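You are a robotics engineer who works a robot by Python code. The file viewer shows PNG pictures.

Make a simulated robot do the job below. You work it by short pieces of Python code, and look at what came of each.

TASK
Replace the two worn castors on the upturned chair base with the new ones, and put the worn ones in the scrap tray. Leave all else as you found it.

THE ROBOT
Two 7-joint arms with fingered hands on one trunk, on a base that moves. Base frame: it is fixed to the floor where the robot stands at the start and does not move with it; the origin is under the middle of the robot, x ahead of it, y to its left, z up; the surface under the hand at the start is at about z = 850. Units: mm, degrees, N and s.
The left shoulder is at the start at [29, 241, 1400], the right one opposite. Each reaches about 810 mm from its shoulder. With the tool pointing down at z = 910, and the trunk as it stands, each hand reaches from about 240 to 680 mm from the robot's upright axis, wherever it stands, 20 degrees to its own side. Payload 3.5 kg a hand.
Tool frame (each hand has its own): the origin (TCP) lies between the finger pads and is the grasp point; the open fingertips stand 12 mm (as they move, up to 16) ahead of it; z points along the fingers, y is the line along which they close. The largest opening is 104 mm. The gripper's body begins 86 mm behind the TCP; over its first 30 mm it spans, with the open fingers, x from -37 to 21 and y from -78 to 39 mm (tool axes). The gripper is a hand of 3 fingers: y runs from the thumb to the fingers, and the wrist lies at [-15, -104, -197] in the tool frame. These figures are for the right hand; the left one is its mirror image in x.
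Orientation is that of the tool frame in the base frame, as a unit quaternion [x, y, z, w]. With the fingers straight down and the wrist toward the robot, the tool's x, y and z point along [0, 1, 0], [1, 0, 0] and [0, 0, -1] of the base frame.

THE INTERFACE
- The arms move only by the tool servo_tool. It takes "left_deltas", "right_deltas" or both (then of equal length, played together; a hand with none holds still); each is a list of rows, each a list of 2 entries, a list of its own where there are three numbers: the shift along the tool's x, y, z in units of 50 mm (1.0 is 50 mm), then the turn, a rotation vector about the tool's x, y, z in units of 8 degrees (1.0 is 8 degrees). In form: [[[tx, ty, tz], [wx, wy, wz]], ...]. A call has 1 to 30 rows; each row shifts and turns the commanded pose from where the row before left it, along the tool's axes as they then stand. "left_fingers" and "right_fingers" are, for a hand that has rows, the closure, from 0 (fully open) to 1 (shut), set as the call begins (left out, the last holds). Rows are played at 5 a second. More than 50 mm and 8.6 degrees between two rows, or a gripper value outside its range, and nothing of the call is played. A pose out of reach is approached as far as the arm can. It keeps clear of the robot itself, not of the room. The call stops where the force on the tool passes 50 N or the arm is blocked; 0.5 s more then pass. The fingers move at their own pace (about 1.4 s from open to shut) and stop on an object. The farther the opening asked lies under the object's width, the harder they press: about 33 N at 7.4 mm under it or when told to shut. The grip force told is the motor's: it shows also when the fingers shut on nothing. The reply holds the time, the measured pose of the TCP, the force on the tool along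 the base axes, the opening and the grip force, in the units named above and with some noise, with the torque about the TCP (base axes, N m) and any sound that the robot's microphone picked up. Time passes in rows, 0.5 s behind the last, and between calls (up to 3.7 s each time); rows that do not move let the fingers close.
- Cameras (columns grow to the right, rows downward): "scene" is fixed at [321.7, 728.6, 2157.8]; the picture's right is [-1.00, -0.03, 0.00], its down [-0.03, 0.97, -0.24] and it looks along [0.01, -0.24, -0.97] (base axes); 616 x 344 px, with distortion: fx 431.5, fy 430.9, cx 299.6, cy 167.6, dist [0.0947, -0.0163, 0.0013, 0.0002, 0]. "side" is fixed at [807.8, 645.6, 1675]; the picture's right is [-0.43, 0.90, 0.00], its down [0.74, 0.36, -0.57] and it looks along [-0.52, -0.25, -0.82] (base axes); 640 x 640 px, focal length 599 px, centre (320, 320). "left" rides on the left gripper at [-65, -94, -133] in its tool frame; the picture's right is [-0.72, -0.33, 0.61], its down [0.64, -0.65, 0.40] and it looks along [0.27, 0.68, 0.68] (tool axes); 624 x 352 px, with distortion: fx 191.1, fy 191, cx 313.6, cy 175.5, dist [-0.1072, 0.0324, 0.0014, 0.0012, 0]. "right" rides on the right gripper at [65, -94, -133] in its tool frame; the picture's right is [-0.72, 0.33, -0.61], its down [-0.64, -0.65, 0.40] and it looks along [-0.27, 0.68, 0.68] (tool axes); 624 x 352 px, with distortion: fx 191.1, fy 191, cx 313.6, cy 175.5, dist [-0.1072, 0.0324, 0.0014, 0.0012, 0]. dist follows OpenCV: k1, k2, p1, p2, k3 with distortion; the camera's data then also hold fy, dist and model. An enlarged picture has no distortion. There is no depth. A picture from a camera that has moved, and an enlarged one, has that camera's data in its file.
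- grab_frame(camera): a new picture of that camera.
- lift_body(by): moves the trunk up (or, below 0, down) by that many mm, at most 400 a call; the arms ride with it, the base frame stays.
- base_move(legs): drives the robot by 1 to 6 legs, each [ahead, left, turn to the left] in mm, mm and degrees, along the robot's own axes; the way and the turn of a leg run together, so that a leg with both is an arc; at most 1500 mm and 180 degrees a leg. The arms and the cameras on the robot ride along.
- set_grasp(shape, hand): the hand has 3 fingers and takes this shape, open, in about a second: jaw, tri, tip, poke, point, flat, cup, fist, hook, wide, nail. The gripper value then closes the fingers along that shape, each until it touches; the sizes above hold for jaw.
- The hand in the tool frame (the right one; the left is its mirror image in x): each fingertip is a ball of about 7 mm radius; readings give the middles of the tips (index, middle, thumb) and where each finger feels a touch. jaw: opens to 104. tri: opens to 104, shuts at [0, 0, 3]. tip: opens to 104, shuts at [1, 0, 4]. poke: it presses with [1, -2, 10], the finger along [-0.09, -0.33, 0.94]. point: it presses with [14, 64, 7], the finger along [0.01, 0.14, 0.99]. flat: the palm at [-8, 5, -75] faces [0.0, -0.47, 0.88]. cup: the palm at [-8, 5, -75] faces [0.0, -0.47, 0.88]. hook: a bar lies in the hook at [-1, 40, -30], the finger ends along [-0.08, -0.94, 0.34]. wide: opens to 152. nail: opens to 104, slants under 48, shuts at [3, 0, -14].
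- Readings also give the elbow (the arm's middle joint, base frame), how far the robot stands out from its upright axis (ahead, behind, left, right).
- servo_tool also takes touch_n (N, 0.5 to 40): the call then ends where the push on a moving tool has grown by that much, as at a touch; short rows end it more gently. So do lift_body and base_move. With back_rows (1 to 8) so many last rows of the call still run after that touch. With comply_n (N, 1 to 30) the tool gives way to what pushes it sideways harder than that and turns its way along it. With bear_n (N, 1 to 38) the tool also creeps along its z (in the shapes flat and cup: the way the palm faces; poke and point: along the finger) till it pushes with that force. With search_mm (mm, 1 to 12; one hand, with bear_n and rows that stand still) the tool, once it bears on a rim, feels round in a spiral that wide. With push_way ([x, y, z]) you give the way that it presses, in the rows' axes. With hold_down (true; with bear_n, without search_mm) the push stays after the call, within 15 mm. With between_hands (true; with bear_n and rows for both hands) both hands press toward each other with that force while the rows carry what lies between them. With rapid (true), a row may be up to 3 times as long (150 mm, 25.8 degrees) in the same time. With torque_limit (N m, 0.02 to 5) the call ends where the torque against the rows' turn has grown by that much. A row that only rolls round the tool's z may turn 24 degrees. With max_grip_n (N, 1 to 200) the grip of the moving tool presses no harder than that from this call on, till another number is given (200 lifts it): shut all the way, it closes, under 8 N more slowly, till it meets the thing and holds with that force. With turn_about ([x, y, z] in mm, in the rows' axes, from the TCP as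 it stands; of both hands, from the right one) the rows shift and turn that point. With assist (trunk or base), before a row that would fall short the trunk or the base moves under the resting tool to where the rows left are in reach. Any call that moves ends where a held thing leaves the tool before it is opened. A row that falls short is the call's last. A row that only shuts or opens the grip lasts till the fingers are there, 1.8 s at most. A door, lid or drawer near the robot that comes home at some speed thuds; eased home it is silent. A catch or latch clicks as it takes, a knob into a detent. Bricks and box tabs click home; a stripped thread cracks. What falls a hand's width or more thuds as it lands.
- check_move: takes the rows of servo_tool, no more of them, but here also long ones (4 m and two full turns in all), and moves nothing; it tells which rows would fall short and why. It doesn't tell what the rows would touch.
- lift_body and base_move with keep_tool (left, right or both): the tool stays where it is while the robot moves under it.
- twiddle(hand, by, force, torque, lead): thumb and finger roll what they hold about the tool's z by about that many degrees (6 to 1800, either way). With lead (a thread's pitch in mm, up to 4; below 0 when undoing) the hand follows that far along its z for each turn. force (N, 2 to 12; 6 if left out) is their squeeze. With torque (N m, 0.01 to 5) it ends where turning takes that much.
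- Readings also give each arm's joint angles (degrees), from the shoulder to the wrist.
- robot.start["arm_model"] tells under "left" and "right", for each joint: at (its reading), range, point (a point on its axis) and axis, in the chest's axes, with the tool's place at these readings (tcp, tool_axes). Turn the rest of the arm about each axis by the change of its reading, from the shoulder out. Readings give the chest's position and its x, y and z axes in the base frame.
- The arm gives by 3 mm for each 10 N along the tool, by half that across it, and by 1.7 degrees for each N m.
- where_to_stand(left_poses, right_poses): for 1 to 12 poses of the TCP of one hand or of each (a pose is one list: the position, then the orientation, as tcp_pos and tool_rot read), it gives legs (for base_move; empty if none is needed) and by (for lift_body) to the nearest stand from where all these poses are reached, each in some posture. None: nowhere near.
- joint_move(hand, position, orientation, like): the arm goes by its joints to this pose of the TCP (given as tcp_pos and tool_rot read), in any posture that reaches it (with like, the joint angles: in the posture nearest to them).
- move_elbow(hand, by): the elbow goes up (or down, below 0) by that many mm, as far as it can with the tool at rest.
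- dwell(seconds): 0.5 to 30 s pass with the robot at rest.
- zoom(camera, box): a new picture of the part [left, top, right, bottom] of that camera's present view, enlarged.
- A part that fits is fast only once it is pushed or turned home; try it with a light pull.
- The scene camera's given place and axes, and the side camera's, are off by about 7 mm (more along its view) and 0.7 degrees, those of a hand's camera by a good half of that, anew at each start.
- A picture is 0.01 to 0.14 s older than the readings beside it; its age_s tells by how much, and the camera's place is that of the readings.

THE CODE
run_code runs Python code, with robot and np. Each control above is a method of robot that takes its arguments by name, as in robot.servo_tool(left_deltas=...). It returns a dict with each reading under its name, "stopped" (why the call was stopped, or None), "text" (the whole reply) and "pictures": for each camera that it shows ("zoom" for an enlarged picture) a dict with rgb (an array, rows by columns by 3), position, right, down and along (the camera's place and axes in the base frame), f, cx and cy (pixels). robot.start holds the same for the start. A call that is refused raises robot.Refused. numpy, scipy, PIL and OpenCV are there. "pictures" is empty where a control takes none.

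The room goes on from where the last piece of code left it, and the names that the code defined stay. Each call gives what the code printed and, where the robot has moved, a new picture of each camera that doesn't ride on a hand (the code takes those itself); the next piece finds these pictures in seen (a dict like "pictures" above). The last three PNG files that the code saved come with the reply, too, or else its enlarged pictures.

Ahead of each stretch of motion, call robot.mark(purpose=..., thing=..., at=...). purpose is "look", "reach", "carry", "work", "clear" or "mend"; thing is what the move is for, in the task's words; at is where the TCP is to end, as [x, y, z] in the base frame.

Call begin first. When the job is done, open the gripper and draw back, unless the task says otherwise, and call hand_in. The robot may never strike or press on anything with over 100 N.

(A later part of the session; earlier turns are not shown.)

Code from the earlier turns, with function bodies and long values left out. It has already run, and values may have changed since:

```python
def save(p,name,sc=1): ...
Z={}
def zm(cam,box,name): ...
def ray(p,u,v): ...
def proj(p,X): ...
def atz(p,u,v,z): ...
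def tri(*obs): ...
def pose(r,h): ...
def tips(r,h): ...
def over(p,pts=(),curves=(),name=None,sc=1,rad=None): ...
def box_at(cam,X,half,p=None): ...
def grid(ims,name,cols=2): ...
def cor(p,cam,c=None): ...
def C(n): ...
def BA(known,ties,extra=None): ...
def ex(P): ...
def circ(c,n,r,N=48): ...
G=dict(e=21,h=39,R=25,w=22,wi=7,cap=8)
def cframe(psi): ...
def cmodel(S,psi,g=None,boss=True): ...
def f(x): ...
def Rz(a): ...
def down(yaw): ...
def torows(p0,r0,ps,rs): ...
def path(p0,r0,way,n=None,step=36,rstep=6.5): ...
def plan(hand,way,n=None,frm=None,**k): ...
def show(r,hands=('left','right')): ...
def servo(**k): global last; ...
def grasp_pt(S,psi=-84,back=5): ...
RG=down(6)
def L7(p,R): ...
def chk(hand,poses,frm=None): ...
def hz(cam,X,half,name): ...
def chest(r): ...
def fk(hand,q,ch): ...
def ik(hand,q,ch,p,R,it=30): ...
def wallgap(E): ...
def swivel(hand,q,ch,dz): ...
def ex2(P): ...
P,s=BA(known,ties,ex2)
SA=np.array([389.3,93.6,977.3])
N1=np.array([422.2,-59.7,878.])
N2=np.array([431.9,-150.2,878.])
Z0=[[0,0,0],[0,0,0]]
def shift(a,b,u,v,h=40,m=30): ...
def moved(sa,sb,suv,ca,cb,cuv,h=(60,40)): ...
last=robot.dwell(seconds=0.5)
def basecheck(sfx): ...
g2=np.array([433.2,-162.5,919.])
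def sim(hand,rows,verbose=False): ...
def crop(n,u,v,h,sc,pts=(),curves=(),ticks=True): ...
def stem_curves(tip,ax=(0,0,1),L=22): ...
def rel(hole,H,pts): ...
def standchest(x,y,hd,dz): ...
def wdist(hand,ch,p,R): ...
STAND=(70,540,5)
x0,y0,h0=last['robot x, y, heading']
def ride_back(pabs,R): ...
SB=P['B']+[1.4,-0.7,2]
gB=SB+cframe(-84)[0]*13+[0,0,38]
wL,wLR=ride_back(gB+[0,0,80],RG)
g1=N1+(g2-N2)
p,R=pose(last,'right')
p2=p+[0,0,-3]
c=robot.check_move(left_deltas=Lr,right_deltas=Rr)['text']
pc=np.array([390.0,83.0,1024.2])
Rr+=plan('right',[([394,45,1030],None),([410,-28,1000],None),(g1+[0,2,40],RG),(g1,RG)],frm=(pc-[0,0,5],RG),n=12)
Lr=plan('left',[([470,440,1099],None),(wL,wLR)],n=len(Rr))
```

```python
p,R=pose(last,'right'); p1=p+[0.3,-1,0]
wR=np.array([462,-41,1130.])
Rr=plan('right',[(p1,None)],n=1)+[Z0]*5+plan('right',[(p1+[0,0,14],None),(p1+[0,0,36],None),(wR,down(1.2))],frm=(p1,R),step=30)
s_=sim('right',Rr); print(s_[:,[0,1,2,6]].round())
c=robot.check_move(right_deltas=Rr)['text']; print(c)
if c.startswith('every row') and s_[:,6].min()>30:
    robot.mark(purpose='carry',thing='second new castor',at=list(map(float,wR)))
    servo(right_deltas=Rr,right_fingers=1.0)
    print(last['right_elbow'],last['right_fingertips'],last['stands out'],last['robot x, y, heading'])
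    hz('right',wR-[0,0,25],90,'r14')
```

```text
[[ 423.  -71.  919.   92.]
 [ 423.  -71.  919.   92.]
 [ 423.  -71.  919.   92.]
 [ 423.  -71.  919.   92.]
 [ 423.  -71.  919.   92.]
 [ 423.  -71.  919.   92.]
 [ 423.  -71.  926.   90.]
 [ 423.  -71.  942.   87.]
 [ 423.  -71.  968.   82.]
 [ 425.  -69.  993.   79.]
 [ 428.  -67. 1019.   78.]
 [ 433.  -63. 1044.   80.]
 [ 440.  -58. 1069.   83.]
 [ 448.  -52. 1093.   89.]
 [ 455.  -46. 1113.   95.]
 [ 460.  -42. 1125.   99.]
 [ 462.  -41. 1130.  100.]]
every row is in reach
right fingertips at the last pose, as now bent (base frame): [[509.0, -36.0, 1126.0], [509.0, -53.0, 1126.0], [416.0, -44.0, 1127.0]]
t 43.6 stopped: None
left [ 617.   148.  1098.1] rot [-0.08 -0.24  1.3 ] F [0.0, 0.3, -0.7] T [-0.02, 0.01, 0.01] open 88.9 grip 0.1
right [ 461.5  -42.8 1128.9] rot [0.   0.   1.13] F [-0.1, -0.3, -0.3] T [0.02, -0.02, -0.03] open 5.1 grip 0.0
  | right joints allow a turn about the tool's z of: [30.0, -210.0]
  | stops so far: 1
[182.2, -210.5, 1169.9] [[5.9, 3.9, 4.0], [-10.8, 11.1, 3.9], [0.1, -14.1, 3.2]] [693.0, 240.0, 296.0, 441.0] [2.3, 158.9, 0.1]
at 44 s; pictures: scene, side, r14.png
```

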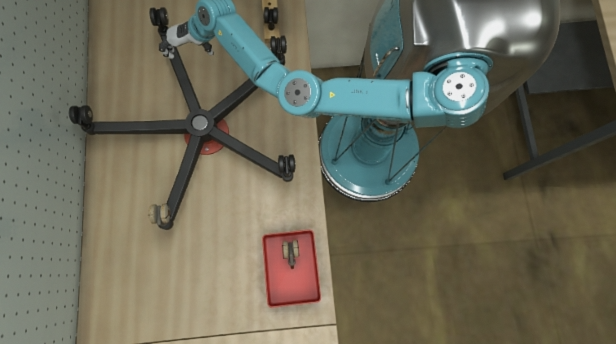

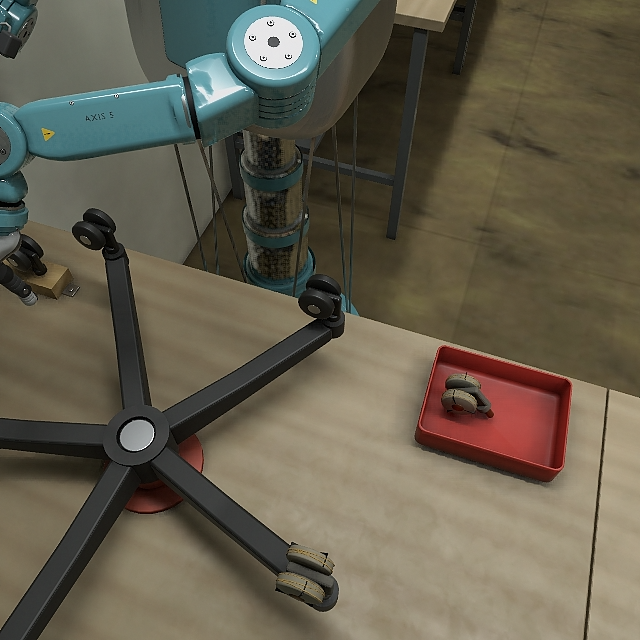

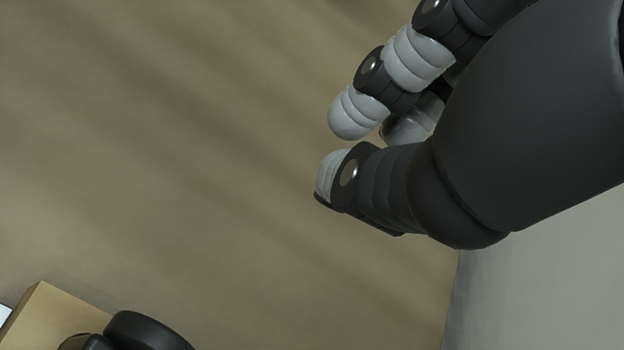

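```python
print(last['text'])
hz('right',N1+[0,0,30],56,'r15'); zm('scene',[222,0,322,56],'c15'); zm('side',[0,200,106,306],'s15'); hz('left',N1+[0,0,30],56,'l15')
cv=cmodel(N1,-84,boss=False)
grid([over(C('r15')),over(C('r15'),curves=cv),over(C('c15')),over(C('c15'),curves=cv),over(C('l15')),over(C('l15'),curves=cv)],'g1.png',2)
grid([over(C('s15')),over(C('s15'),curves=cv)],'g2.png',2)
```

```text
time_s: 43.6
left_tcp_pos: [617.0, 148.0, 1098.1]
left_tool_rot: [0.699, 0.715, 0.001, 0.002]
left_wrist_force: [0.0, 0.3, -0.7]
left_ft_torque: [-0.02, 0.01, 0.01]
left_opening: 88.9
left_finger_force: 0.1
left_shape: jaw
left_fingertips: [[-6.2, 50.4, 4.4], [10.9, 50.9, 3.9], [-0.7, -52.1, 2.4]]
left_joint angles: [72.6, -2.3, -75.3, 50.3, 35.1, -67.3, 58.3]
left_elbow: [316.5, 358.5, 1310.0]
right_tcp_pos: [461.5, -42.8, 1128.9]
right_tool_rot: [0.7, 0.714, 0.0, 0.0]
right_wrist_force: [-0.1, -0.3, -0.3]
right_ft_torque: [0.02, -0.02, -0.03]
right_opening: 5.1
right_finger_force: 0.0
right_shape: jaw
right_fingertips: [[5.9, 3.9, 4.0], [-10.8, 11.1, 3.9], [0.1, -14.1, 3.2]]
right_joint angles: [29.8, 27.7, -25.9, 120.4, 21.1, -98.5, 34.4]
right_elbow: [182.2, -210.5, 1169.9]
right joints allow a turn about the tool's z of: [30.0, -210.0]
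trunk travel left (down, up): [-493.0, 261.0]
robot x, y, heading: [2.3, 158.9, 0.1]
stands out: [693.0, 240.0, 296.0, 441.0]
chest position: [8.7, 157.2, 1400.5]
chest axes: [[0.9997, 0.0, -0.0242], [0.0, 1.0, 0.0], [0.0242, 0.0, 0.9997]]
stops so far: 1
at 44 s; pictures: l15.png, g1.png, g2.png
```

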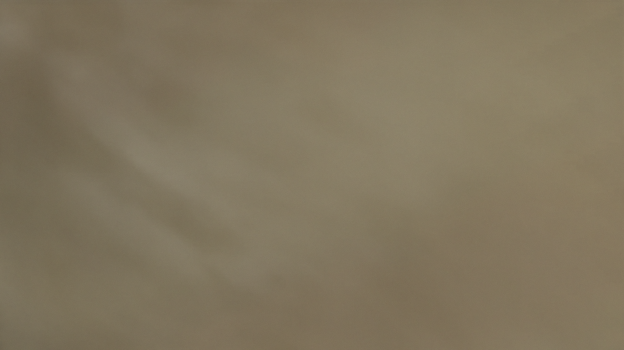

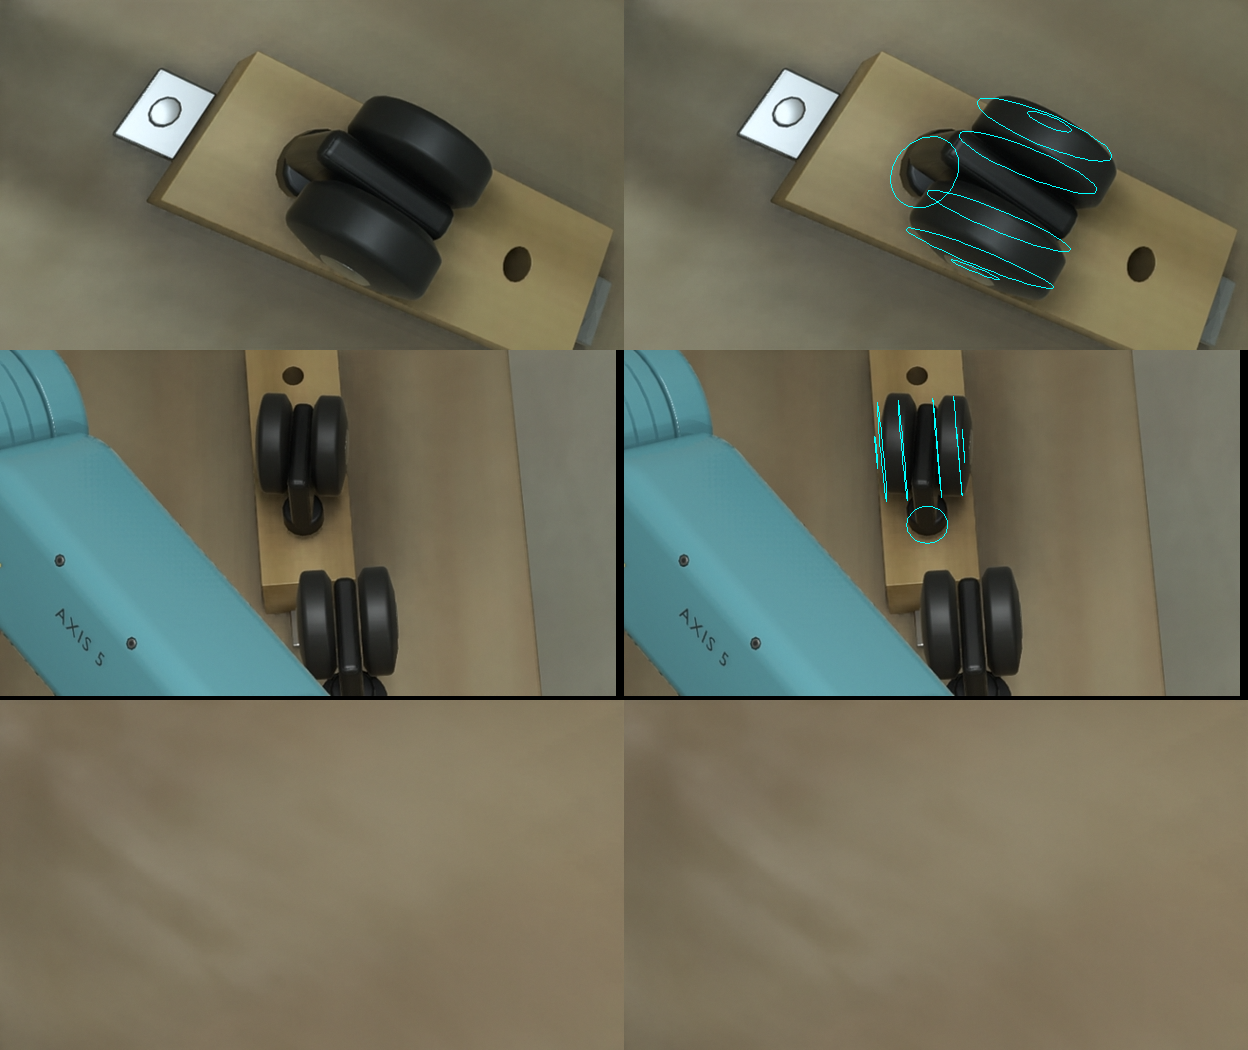

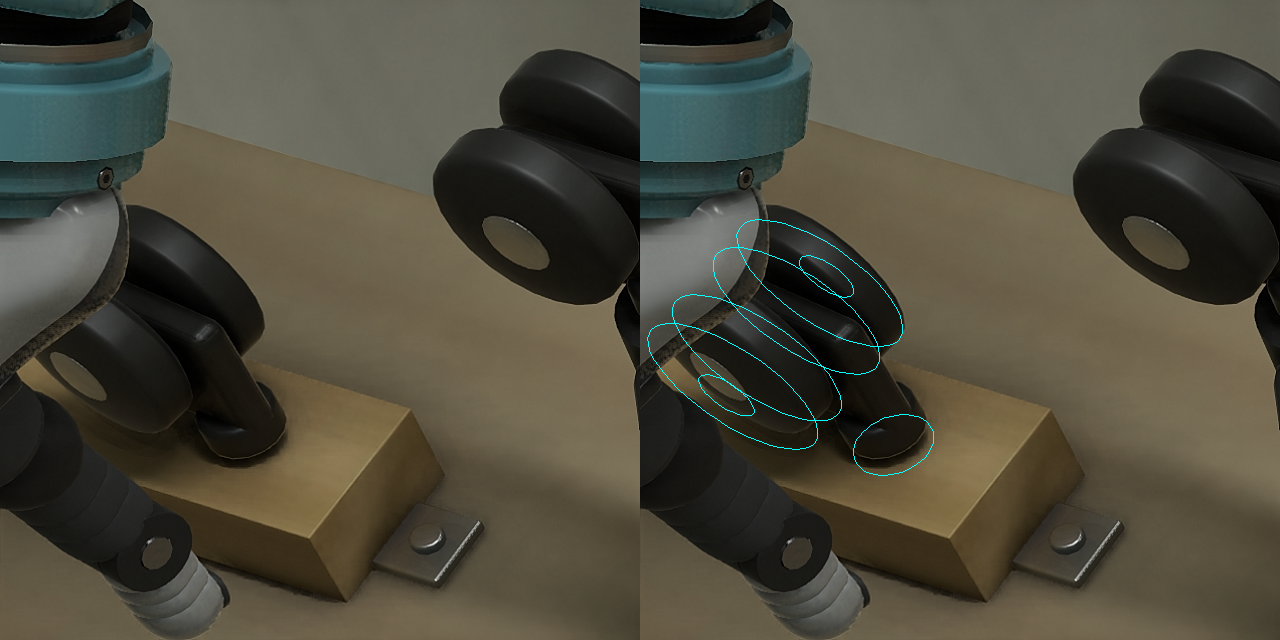

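```python
zm('side',[0,180,160,340],'s16')
print('collar shift',shift('s13','s16',163,370,h=22),'fork',shift('s13','s16',140,305,h=15),'scene collar',shift('cN','c15',303,172,h=16))
a,b=[atz(C('c15'),*q,929) for q in[(303,56),(299,131)]]; print(a,b,np.degrees(np.arctan2(*(a-b)[1::-1])))
a,b=[atz(C('r15'),*q,929) for q in[(443,222),(331,147)]]; print(a,b,np.degrees(np.arctan2(*(a-b)[1::-1])))
print('cap+x',atz(C('s15'),77,376,919.5),'cap-x',atz(C('r15'),345,271,919.5))
print('N2 hole',tri((C('c15'),293,26),(C('r15'),517,264)))
N1b=N1+[0,-1.3,1]
cv=cmodel(N1b,-92,boss=False)
grid([crop('s13',130,320,100,3),crop('s16',130,320,100,3,curves=cv),crop('c15',300,120,100,3,curves=cv),crop('r15',380,190,150,2,curves=cv)],'g1.png',2)
```

```text
collar shift (array([-2.37, -0.33], dtype=float32), 0.8490852117538452) fork (array([-5.05, -2.69], dtype=float32), 0.8874036073684692) scene collar (array([-1.45, -2.64], dtype=float32), 0.8317076563835144)
[420.62 -98.62 929.  ] [421.33 -54.89 929.  ] -90.92885759748727
[423.48 -97.18 929.  ] [424.13 -52.71 929.  ] -90.83566160314156
cap+x [442.9  -83.99 919.5 ] cap-x [400.53 -80.37 919.5 ]
N2 hole (array([ 431.04, -144.59,  888.46]), array([1.3, 1.3]))
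at 44 s; pictures: s16.png, g1.png
```

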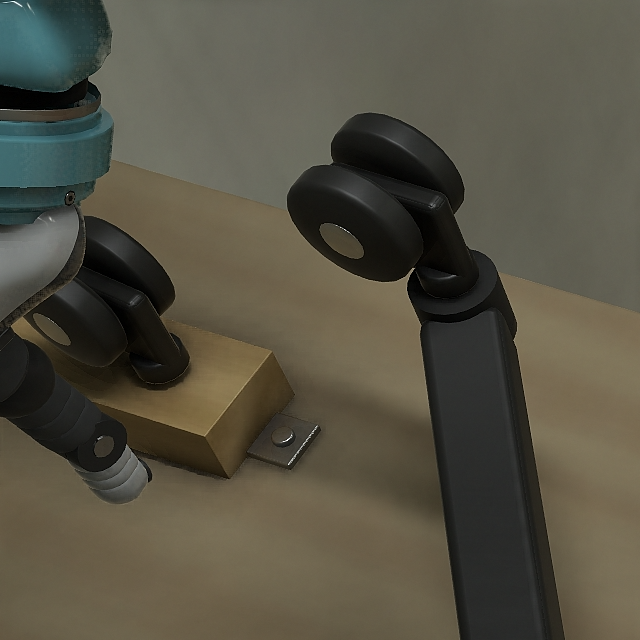

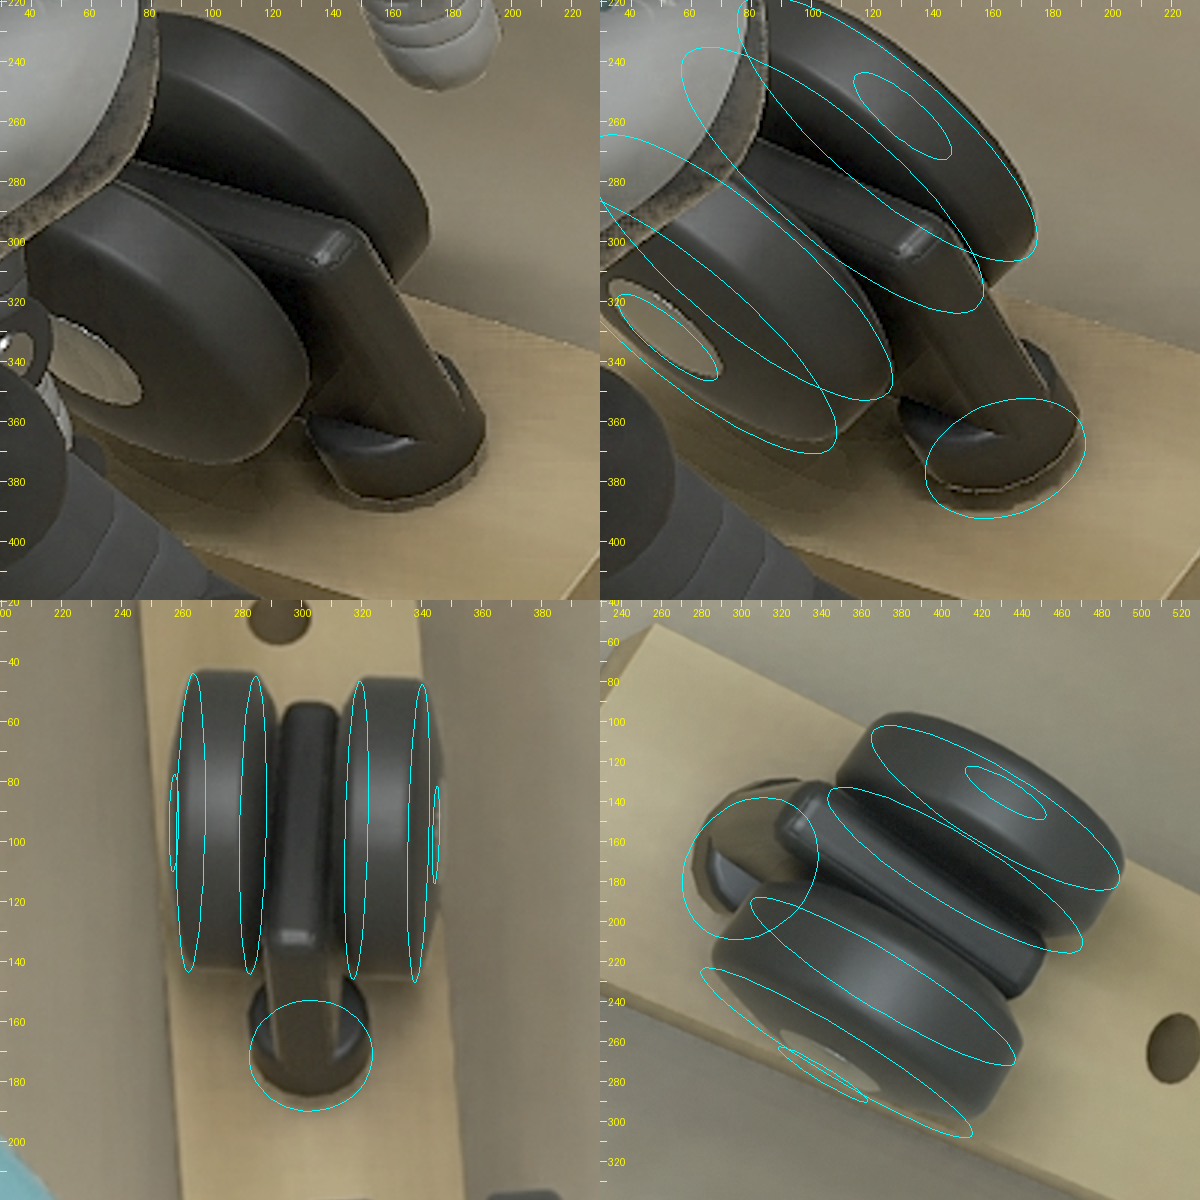

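```python
g1=np.array([423.6,-73.8,918.]); R1=down(-1)
Rr=plan('right',[(g1+[3,2,70],R1),(g1+[0,0,35],None),(g1,R1)],step=36)
s_=sim('right',Rr); print(len(Rr),s_[:,6].min(),robot.check_move(right_deltas=Rr)['text'])
robot.mark(purpose='mend',thing='second new castor',at=list(map(float,g1)))
servo(right_deltas=Rr,right_fingers=0.25)
hz('right',g1-[0,0,10],90,'r17'); print(last['right_fingertips'])
grid([over(C('r17'),tips(last,'right'),curves=cmodel(N1b,-91,boss=False),sc=2),over(C('r17'),sc=2)],'g1.png',1)
```

```text
9 85.03231162420121 every row is in reach
right fingertips at the last pose, as now bent (base frame): [[428.0, -68.0, 915.0], [436.0, -85.0, 915.0], [411.0, -74.0, 916.0]]
t 45.8 stopped: None
left [ 617.7  148.4 1097.9] rot [-0.08 -0.24  1.3 ] F [-0.5, -0.1, 0.1] T [0.01, 0.01, 0.02] open 88.9 grip 0.0
right [423.5 -72.9 917.1] rot [-0.08  0.08 -0.81] F [0.3, -0.4, 0.1] T [0.02, -0.03, -0.05] open 80.0 grip 0.1
  | right joints allow a turn about the tool's z of: [100.0, -200.0]
  | stops so far: 1
[[5.7, 45.9, 3.3], [-10.8, 47.0, 3.7], [0.5, -47.1, 3.4]]
at 46 s; pictures: scene, side, r17.png, g1.png
```

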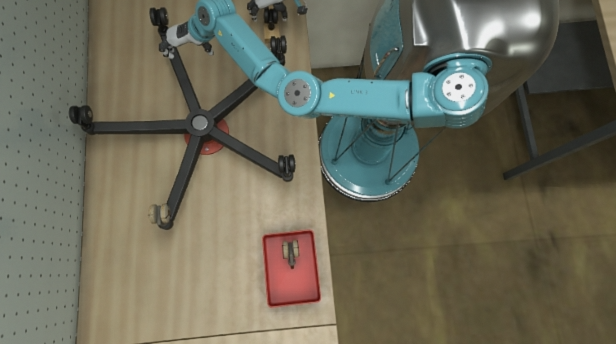

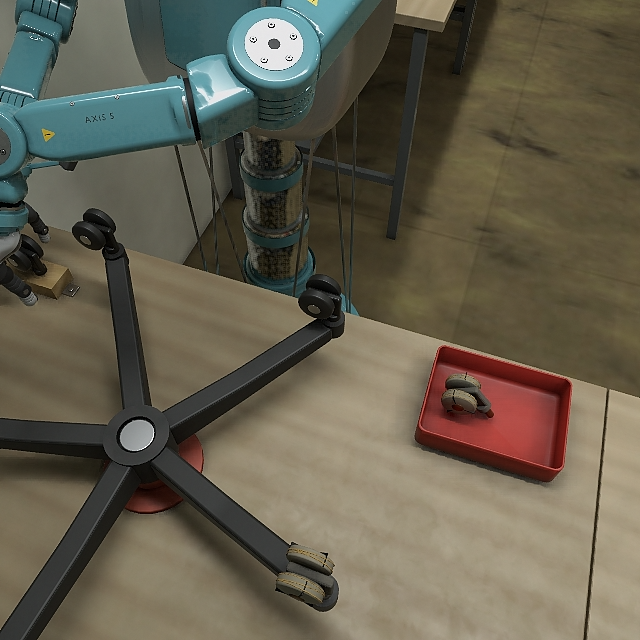

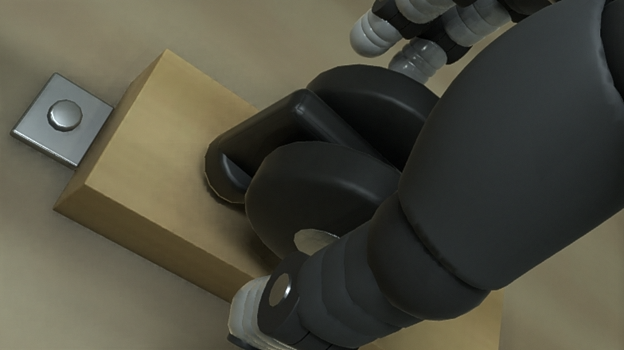

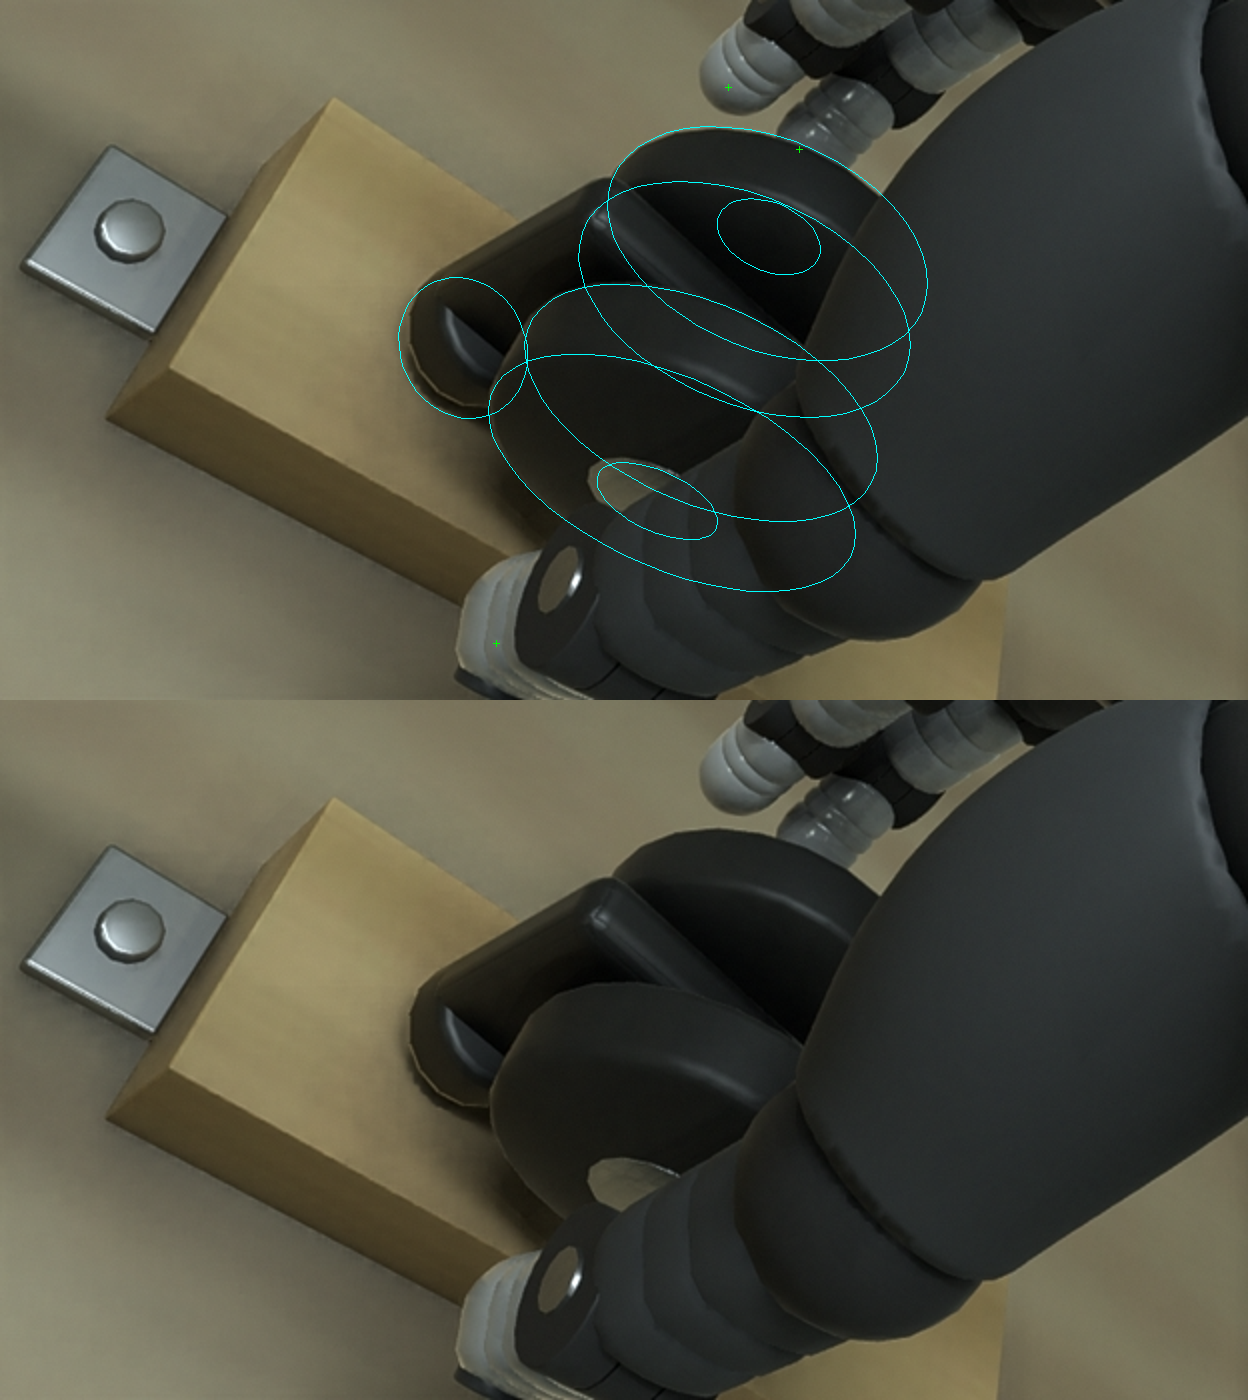

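```python
servo(right_deltas=[Z0],right_fingers=1.0); print(last['right_fingertips'])
zm('right',box_at('right',g1-[0,0,10],90,cor(Z['r17_full'],'right')),'r18')
grid([over(C('r17')),over(C('r18'))],'g1.png',2)
```

```text
t 48.0 stopped: None
left [ 617.7  148.4 1097.9] rot [-0.08 -0.24  1.3 ] F [-0.3, -0.1, 0.0] T [0.04, 0.0, 0.0] open 88.9 grip 0.1
right [423.1 -73.  917. ] rot [-0.08  0.08 -0.81] F [-1.3, -0.2, -0.3] T [-0.03, 0.03, 0.01] open 36.3 grip 32.6
  | left_mean force: [-0.15, -0.05, -0.06]
  | right_mean force: [0.14, 0.08, 0.04]
  | right_touch: [[6.0, 19.3, 4.4], [-10.3, 18.1, 3.8], [0.2, -26.2, 3.1]]
  | right joints allow a turn about the tool's z of: [100.0, -200.0]
  | stops so far: 1
[[5.5, 23.2, 3.7], [-11.0, 23.0, 4.2], [-0.6, -30.3, 2.5]]
at 48 s; pictures: scene, side, r18.png, g1.png
```

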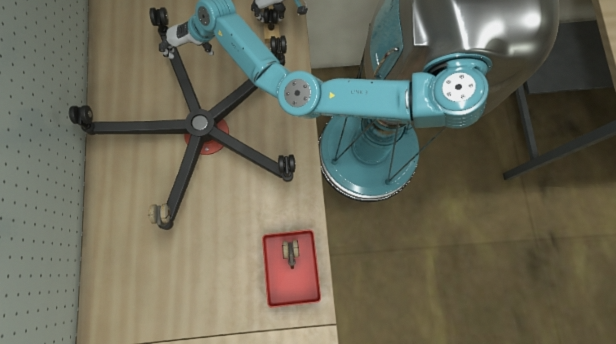

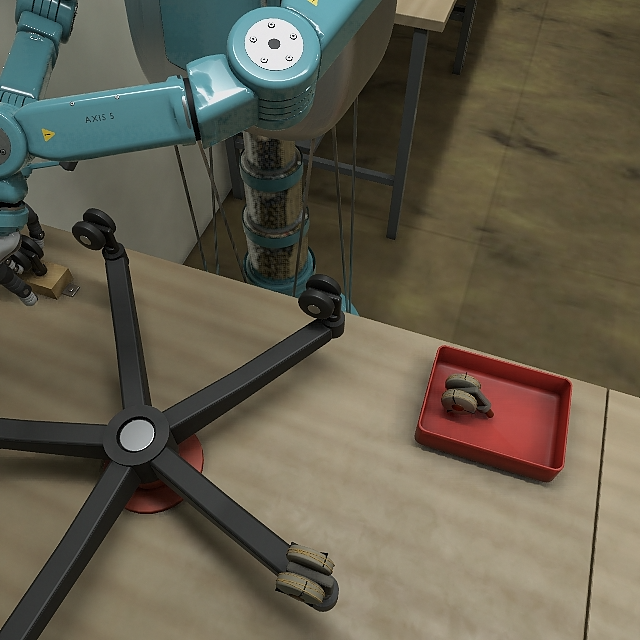

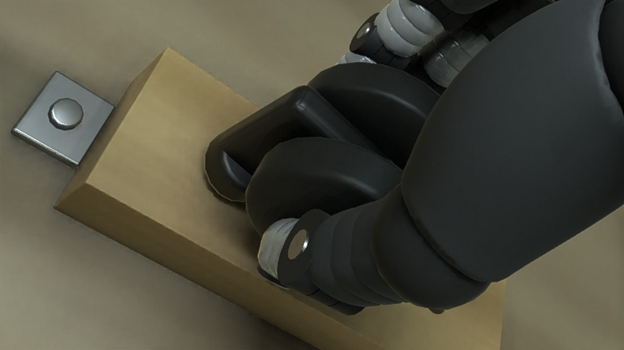

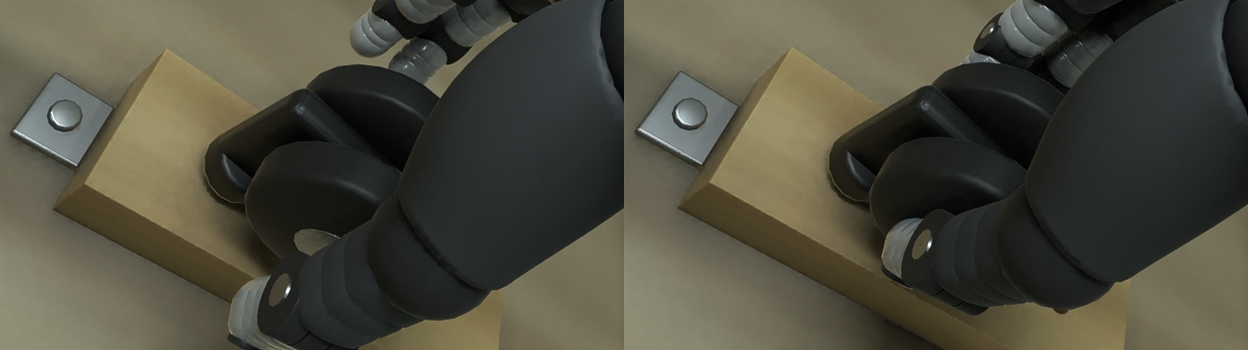

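```python
last=robot.dwell(seconds=1.0); show(last,('right',)); print(last['right_fingertips'])
robot.mark(purpose='carry',thing='second new castor',at=list(map(float,wR)))
servo(right_deltas=[[[0,0,-z/50],[0,0,0]] for z in(1.5,2.5,3,3,4)],touch_n=12); print(last['right_fingertips'])
zm('right',box_at('right',g1-[0,0,10],90,cor(Z['r17_full'],'right')),'r19')
print(shift('r18','r19',300,110,h=30))
grid([over(C('r18')),over(C('r19'))],'g1.png',2)
```

```text
t 49.0 stopped: None
right [423.7 -73.2 917.5] rot [-0.16  0.16 -0.81] F [-2.3, 0.9, 0.8] T [0.02, 0.08, 0.02] open 30.6 grip 32.4
  | left_mean force: [-0.03, -0.27, 0.37]
  | right_mean force: [-1.73, 0.73, -0.05]
  | right_touch: [[4.1, 18.6, 4.2], [-11.5, 18.3, 4.0], [0.5, -26.5, 3.6]]
  | stops so far: 1
[[4.5, 22.3, 5.1], [-12.2, 22.6, 4.2], [1.4, -29.8, 2.8]]
t 50.4 stopped: None
left [ 617.7  148.4 1097.9] rot [-0.08 -0.24  1.3 ] F [0.1, -0.8, -0.5] T [-0.02, 0.0, 0.02] open 88.9 grip 0.0
right [423.9 -73.9 932.8] rot [-0.16  0.16 -0.81] F [-1.2, 0.2, -2.3] T [0.03, 0.05, 0.05] open 30.4 grip 33.3
  | right_touch: [[4.4, 18.7, 4.1], [-11.4, 17.7, 4.1], [0.4, -25.9, 3.3]]
  | right joints allow a turn about the tool's z of: [180.0, -200.0]
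  | stops so far: 1
[[4.5, 22.3, 5.1], [-12.4, 23.2, 4.3], [0.5, -30.7, 2.8]]
(array([3.73, 0.61], dtype=float32), 0.9917296171188354)
at 50 s; pictures: scene, side, r19.png, g1.png
```

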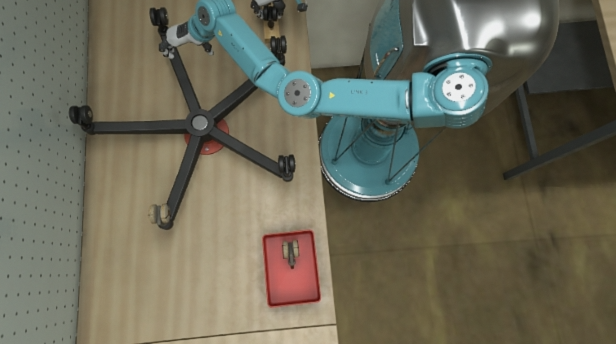

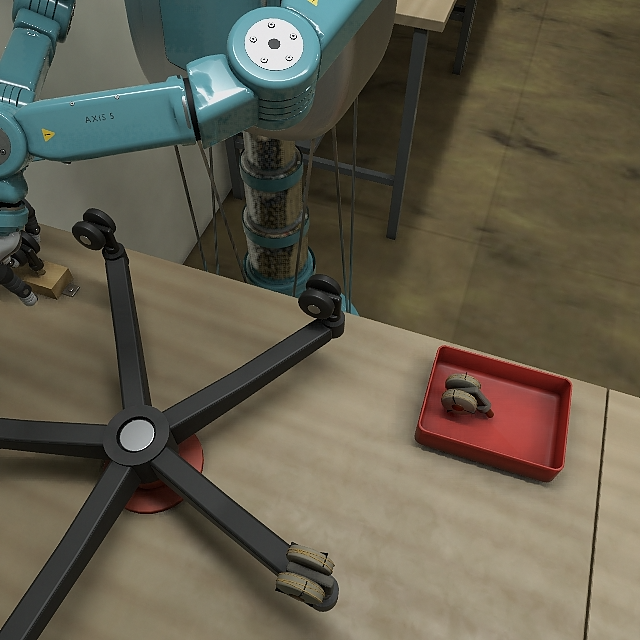

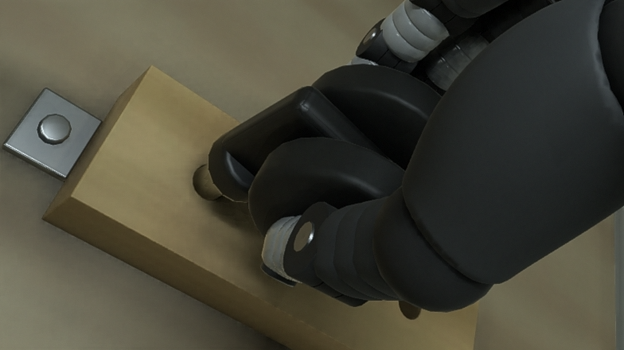

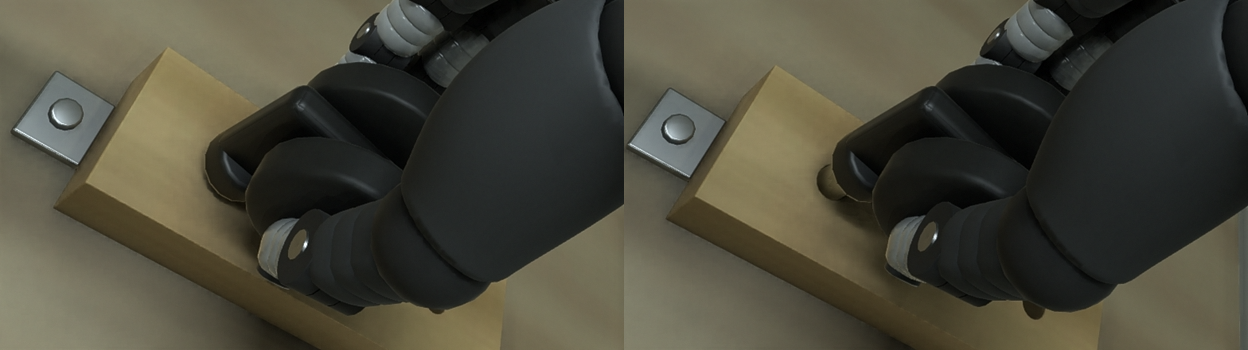

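```python
p,R=pose(last,'right')
Rr=plan('right',[(p+[0,0,12],None),(p+[0,0,28],None),(wR,down(1.2))],step=30)
servo(right_deltas=Rr)
print('rod anchor',atz(C('cRob'),205,235,200),atz(C('cRob'),205,235,300))
if not last['stopped'] and last['right_opening']>25:
    robot.mark(purpose='reach',thing='far worn castor',at=list(map(float,gB)))
    last=robot.base_move(legs=[[74,379,4.9]]); show(last); print(last['robot x, y, heading'])
    hz('left',gB-[0,0,10],90,'l20'); hz('right',pose(last,'right')[0]-[0,0,25],90,'r20')
    grid([over(C('l20'),curves=cmodel(SB-[0,0,2.5],-84),sc=2),over(C('r20'),sc=2)],'g1.png',1)
```

```text
t 52.8 stopped: None
left [ 617.8  148.3 1097.8] rot [-0.08 -0.24  1.3 ] F [1.0, 0.2, -0.4] T [0.01, -0.01, 0.0] open 88.9 grip 0.1
right [ 463.1  -40.9 1130.2] rot [-0.16  0.16  1.13] F [-0.4, 0.5, -0.2] T [-0.01, 0.0, -0.01] open 30.4 grip 32.9
  | right_touch: [[4.3, 18.3, 4.2], [-12.2, 19.8, 4.5], [-1.2, -24.8, 2.6]]
  | right joints allow a turn about the tool's z of: [30.0, -220.0]
  | stops so far: 1
rod anchor [159.02 213.23 200.  ] [167.27 239.26 300.  ]
t 55.8 stopped: None
left [ 675.4  585.3 1098.2] rot [-0.16 -0.16  6.32] F [0.6, -0.2, -0.3] T [0.03, -0.03, 0.01] open 88.9 grip 0.0
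right [ 535.3  382.3 1131.5] rot [0.16 0.16 6.08] F [-0.6, -0.5, -1.9] T [0.0, -0.02, 0.0] open 29.5 grip 33.3
  | right_touch: [[2.8, 19.5, 4.0], [-11.8, 19.7, 4.1], [-2.7, -25.9, 2.6]]
  | stops so far: 1
[55.0, 542.0, 5.0]
at 56 s; pictures: scene, side, l20.png, r20.png, g1.png
```

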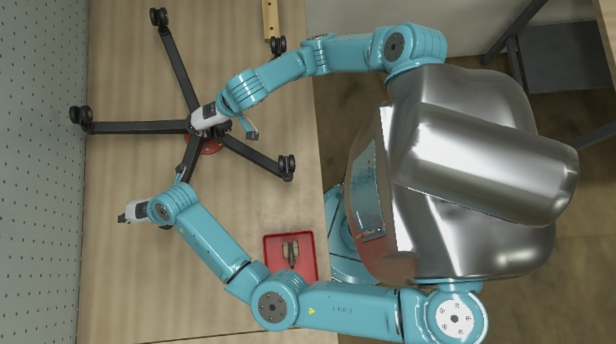

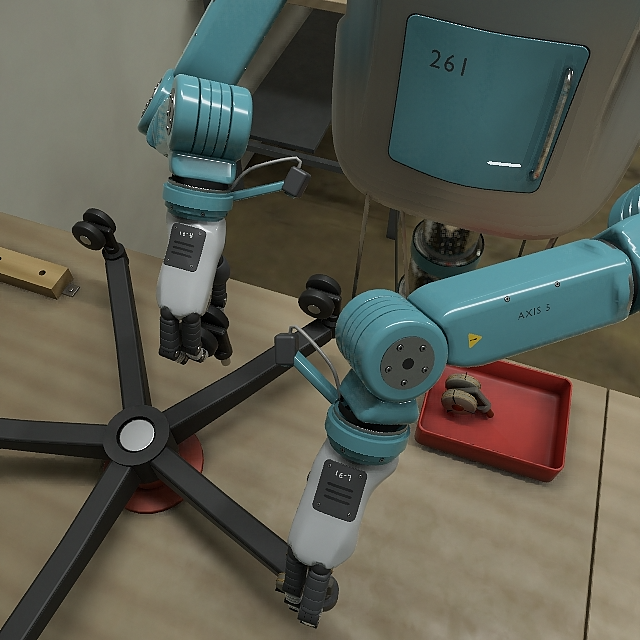

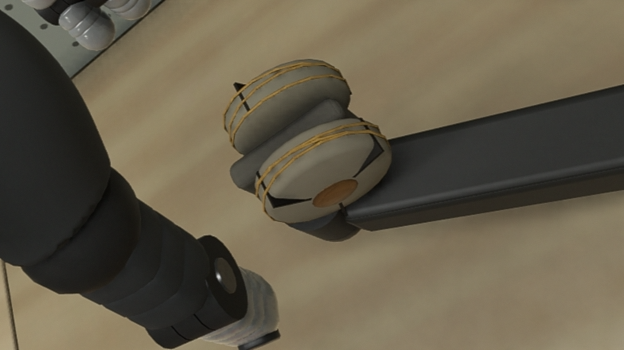

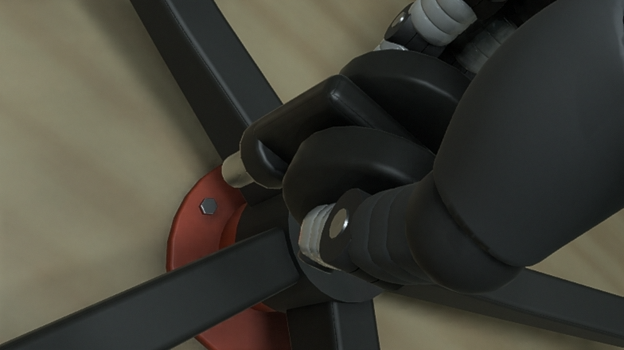

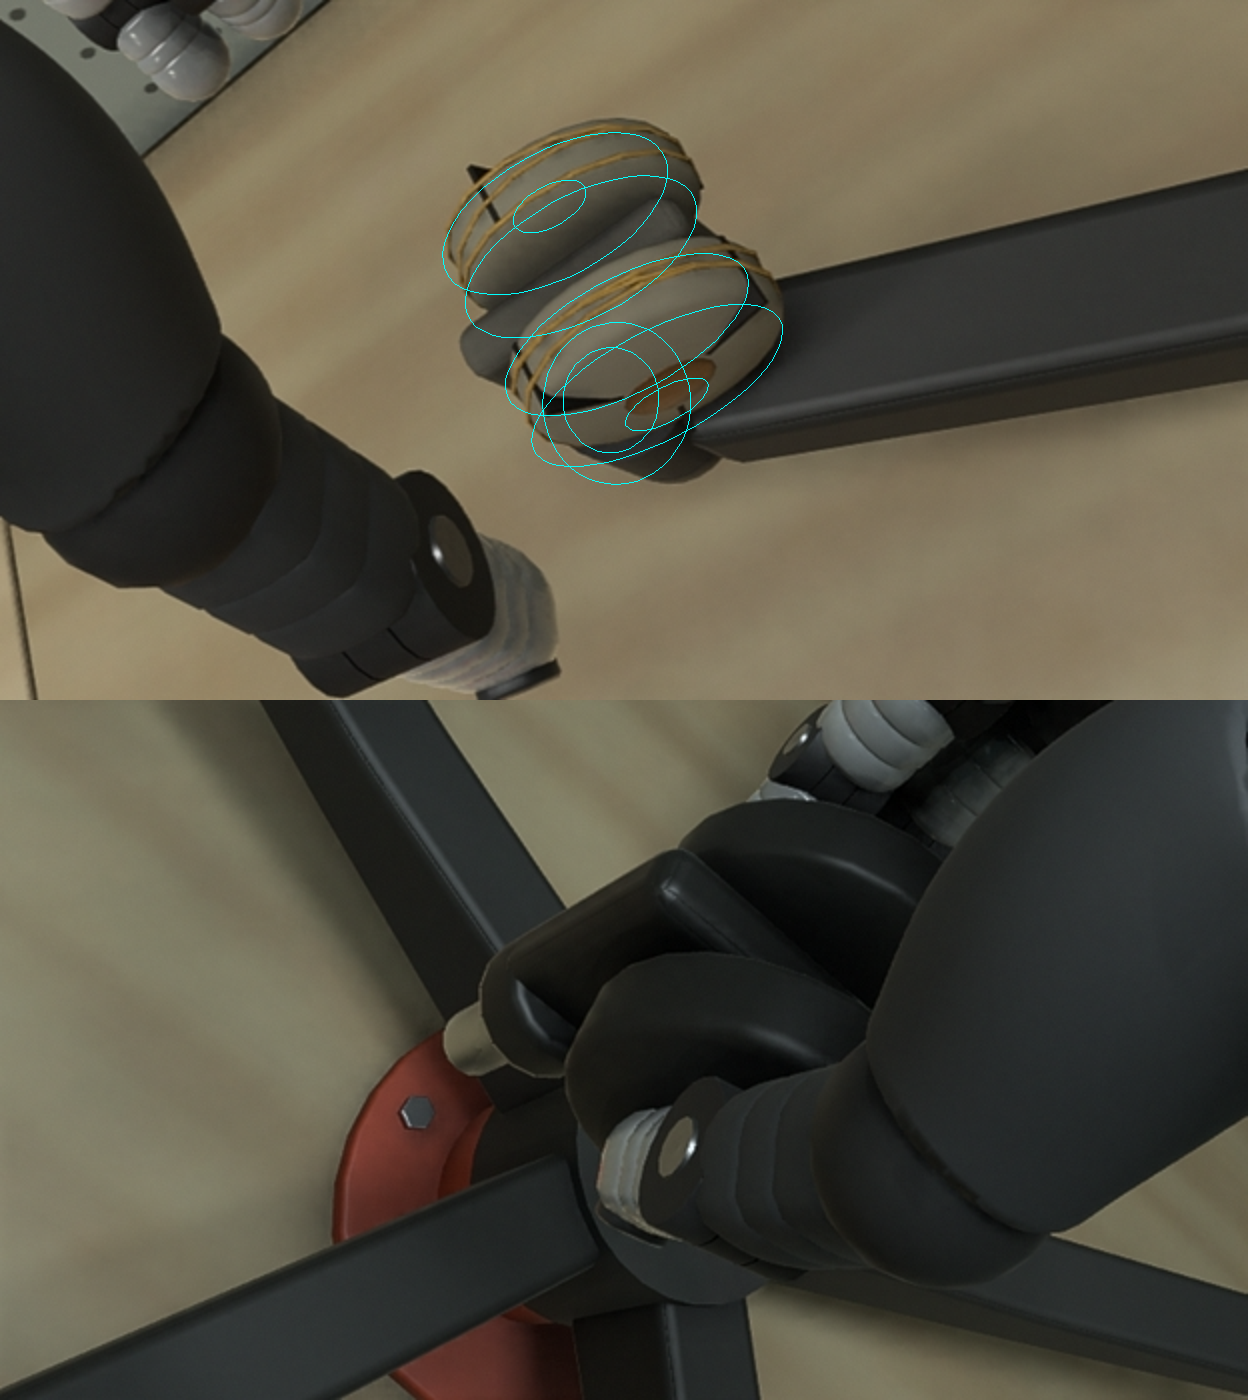

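```python
t,n=cframe(-84)
for z in(1017,1019): 
    W=atz(C('l20'),335,193,z)+n*G['w']; print('axle',W,'stem',W-t*20)
a,b=[atz(C('l20'),*q,1029) for q in[(333,106),(236,172)]]; print(a,b,np.degrees(np.arctan2(*(a-b)[1::-1])))
print('A ref',atz(C('l2'),330,202.5,1018)+n*G['w']-t*20,atz(C('l3'),334,212,1018)+n*G['w']-t*20)
zm('side',[255,520,365,630],'sB5'); zm('side',[40,190,146,296],'sA5'); zm('scene',[230,20,330,76],'cA5'); zm('scene',[240,135,340,191],'cC5'); zm('scene',[40,92,140,148],'cD5'); zm('scene',[110,0,210,56],'cE5')
print('A',moved('sA','sA5',(450,450),'cA','cA5',(290,265))); print('C',shift('cC','cC5',296,250),'D',shift('cD','cD5',300,230),'E',shift('cE','cE5',315,190))
W=atz(C('l20'),335,193,1018)+n*G['w']; gB=W-t*6; gB[2]=1016; print(gB)
c,M=chest(last)
for dz in(0,-80,-100,-130):
    ch=(c+[0,0,dz],M); print(dz,round(wdist('left',ch,gB,RG)),[round(wdist('right',ch,gB,down(a))) for a in(6,15,25)],round(wdist('left',ch,np.array([340,765,915]),RG)))
print(last['left_joint angles'],last['right_joint angles'],last['left_elbow'],last['right_elbow'])
save(Z['sB5'],'g1.png')
```

```text
axle [ 688.54  572.64 1017.  ] stem [ 686.45  592.53 1017.  ]
axle [ 687.8   572.08 1019.  ] stem [ 685.71  591.97 1019.  ]
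[ 688.98  553.93 1029.  ] [ 685.63  598.23 1029.  ] -85.6747202249752
A ref [ 389.64   93.67 1018.  ] [ 388.7    92.83 1018.  ]
A (array([10.26,  5.77, 20.31]), array([11.9, -2. ], dtype=float32), array([-30, -30]), 0.99, 0.13)
C (array([-4.07,  5.93], dtype=float32), 0.9905349016189575) D (array([-0.11, -6.31], dtype=float32), 0.9857921600341797) E (array([ 5.94, -2.14], dtype=float32), 0.9959758520126343)
[ 687.54  578.33 1016.  ]
0 583 [570, 568, 569] 332
-80 563 [549, 547, 548] 266
-100 560 [546, 543, 545] 251
-130 556 [542, 540, 541] 230
[72.8, -2.2, -75.2, 50.6, 35.2, -67.6, 58.2] [30.6, 27.8, -26.0, 120.5, 21.8, -99.1, 34.7] [353.7, 769.5, 1308.2] [274.4, 188.8, 1171.1]
at 56 s; pictures: cD5.png, cE5.png, g1.png
```

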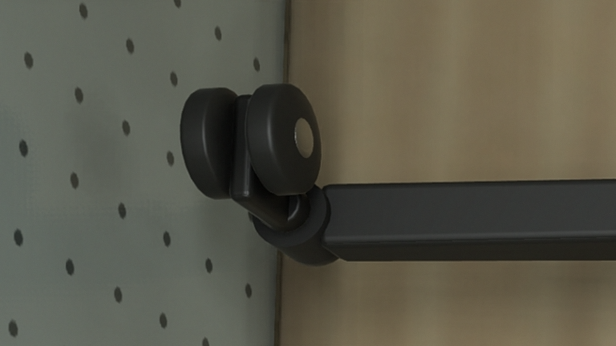

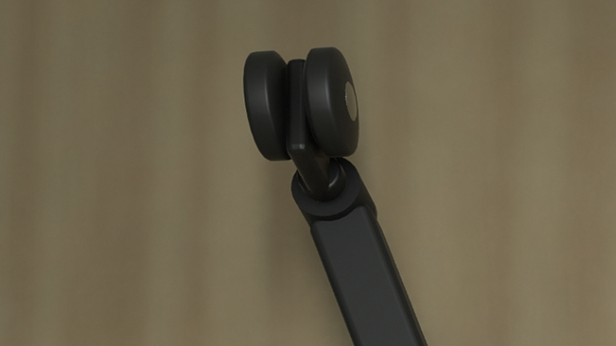

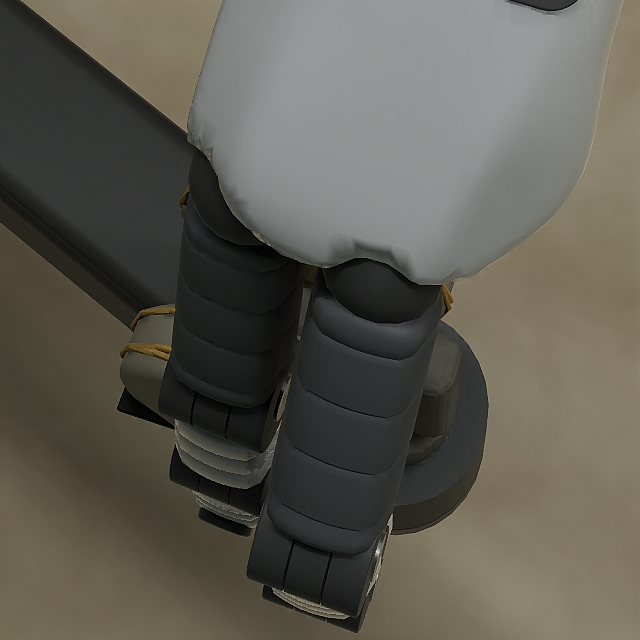

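```python
gB=np.array([687.6,579.2,1017.])
robot.mark(purpose='reach',thing='far worn castor',at=list(map(float,gB)))
p,R=pose(last,'left')
servo(left_deltas=plan('left',[([gB[0],gB[1],p[2]],down(5.3))],n=3),left_fingers=0.2)
last=robot.lift_body(by=float(gB[2]-last['left_tcp_pos'][2])); show(last); print(last['left_joint angles'],last['chest position'],last['chest axes'],last['right_elbow'])
hz('left',gB-[0,0,10],110,'l21'); SB=np.array([685.9,593,977.3])
grid([over(C('l21'),tips(last,'left'),curves=cmodel(SB,-85),sc=2),over(C('l3'),curves=cmodel(SA,-84),sc=2)],'g1.png',1)
```

```text
t 56.9 stopped: None
left [ 687.8  578.5 1097. ] rot [-0.08 -0.08  5.51] F [0.0, -0.7, -1.1] T [0.0, 0.01, -0.01] open 83.1 grip 0.1
right [ 537.   384.  1131.6] rot [0.   0.16 6.08] F [0.0, -0.2, -0.5] T [0.01, -0.01, 0.05] open 29.2 grip 32.8
  | right_touch: [[7.8, 17.4, 3.2], [-10.7, 19.1, 3.7], [-2.6, -25.6, 2.6]]
  | left joints allow a turn about the tool's z of: [40.0, -20.0]
  | stops so far: 1
t 58.5 stopped: None
left [ 687.3  578.4 1019.8] rot [-0.24 -0.08  5.51] F [0.3, -0.1, -0.2] T [-0.01, -0.02, -0.02] open 83.1 grip 0.0
right [ 536.9  383.8 1050.9] rot [0.16 0.   6.08] F [0.2, -0.4, -1.2] T [0.02, 0.01, 0.05] open 29.2 grip 33.2
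  | right_touch: [[6.1, 18.5, 3.9], [-10.2, 17.6, 4.3], [1.8, -25.8, 3.0]]
  | stops so far: 1
[63.9, -9.8, -46.7, 48.5, 11.0, -72.3, 43.7] [77.5, 542.9, 1318.7] [[0.9949, 0.0851, -0.055], [-0.0852, 0.9964, 0.0], [0.0548, 0.0046, 0.9985]] [273.1, 205.1, 1077.5]
at 58 s; pictures: scene, side, l21.png, g1.png
```

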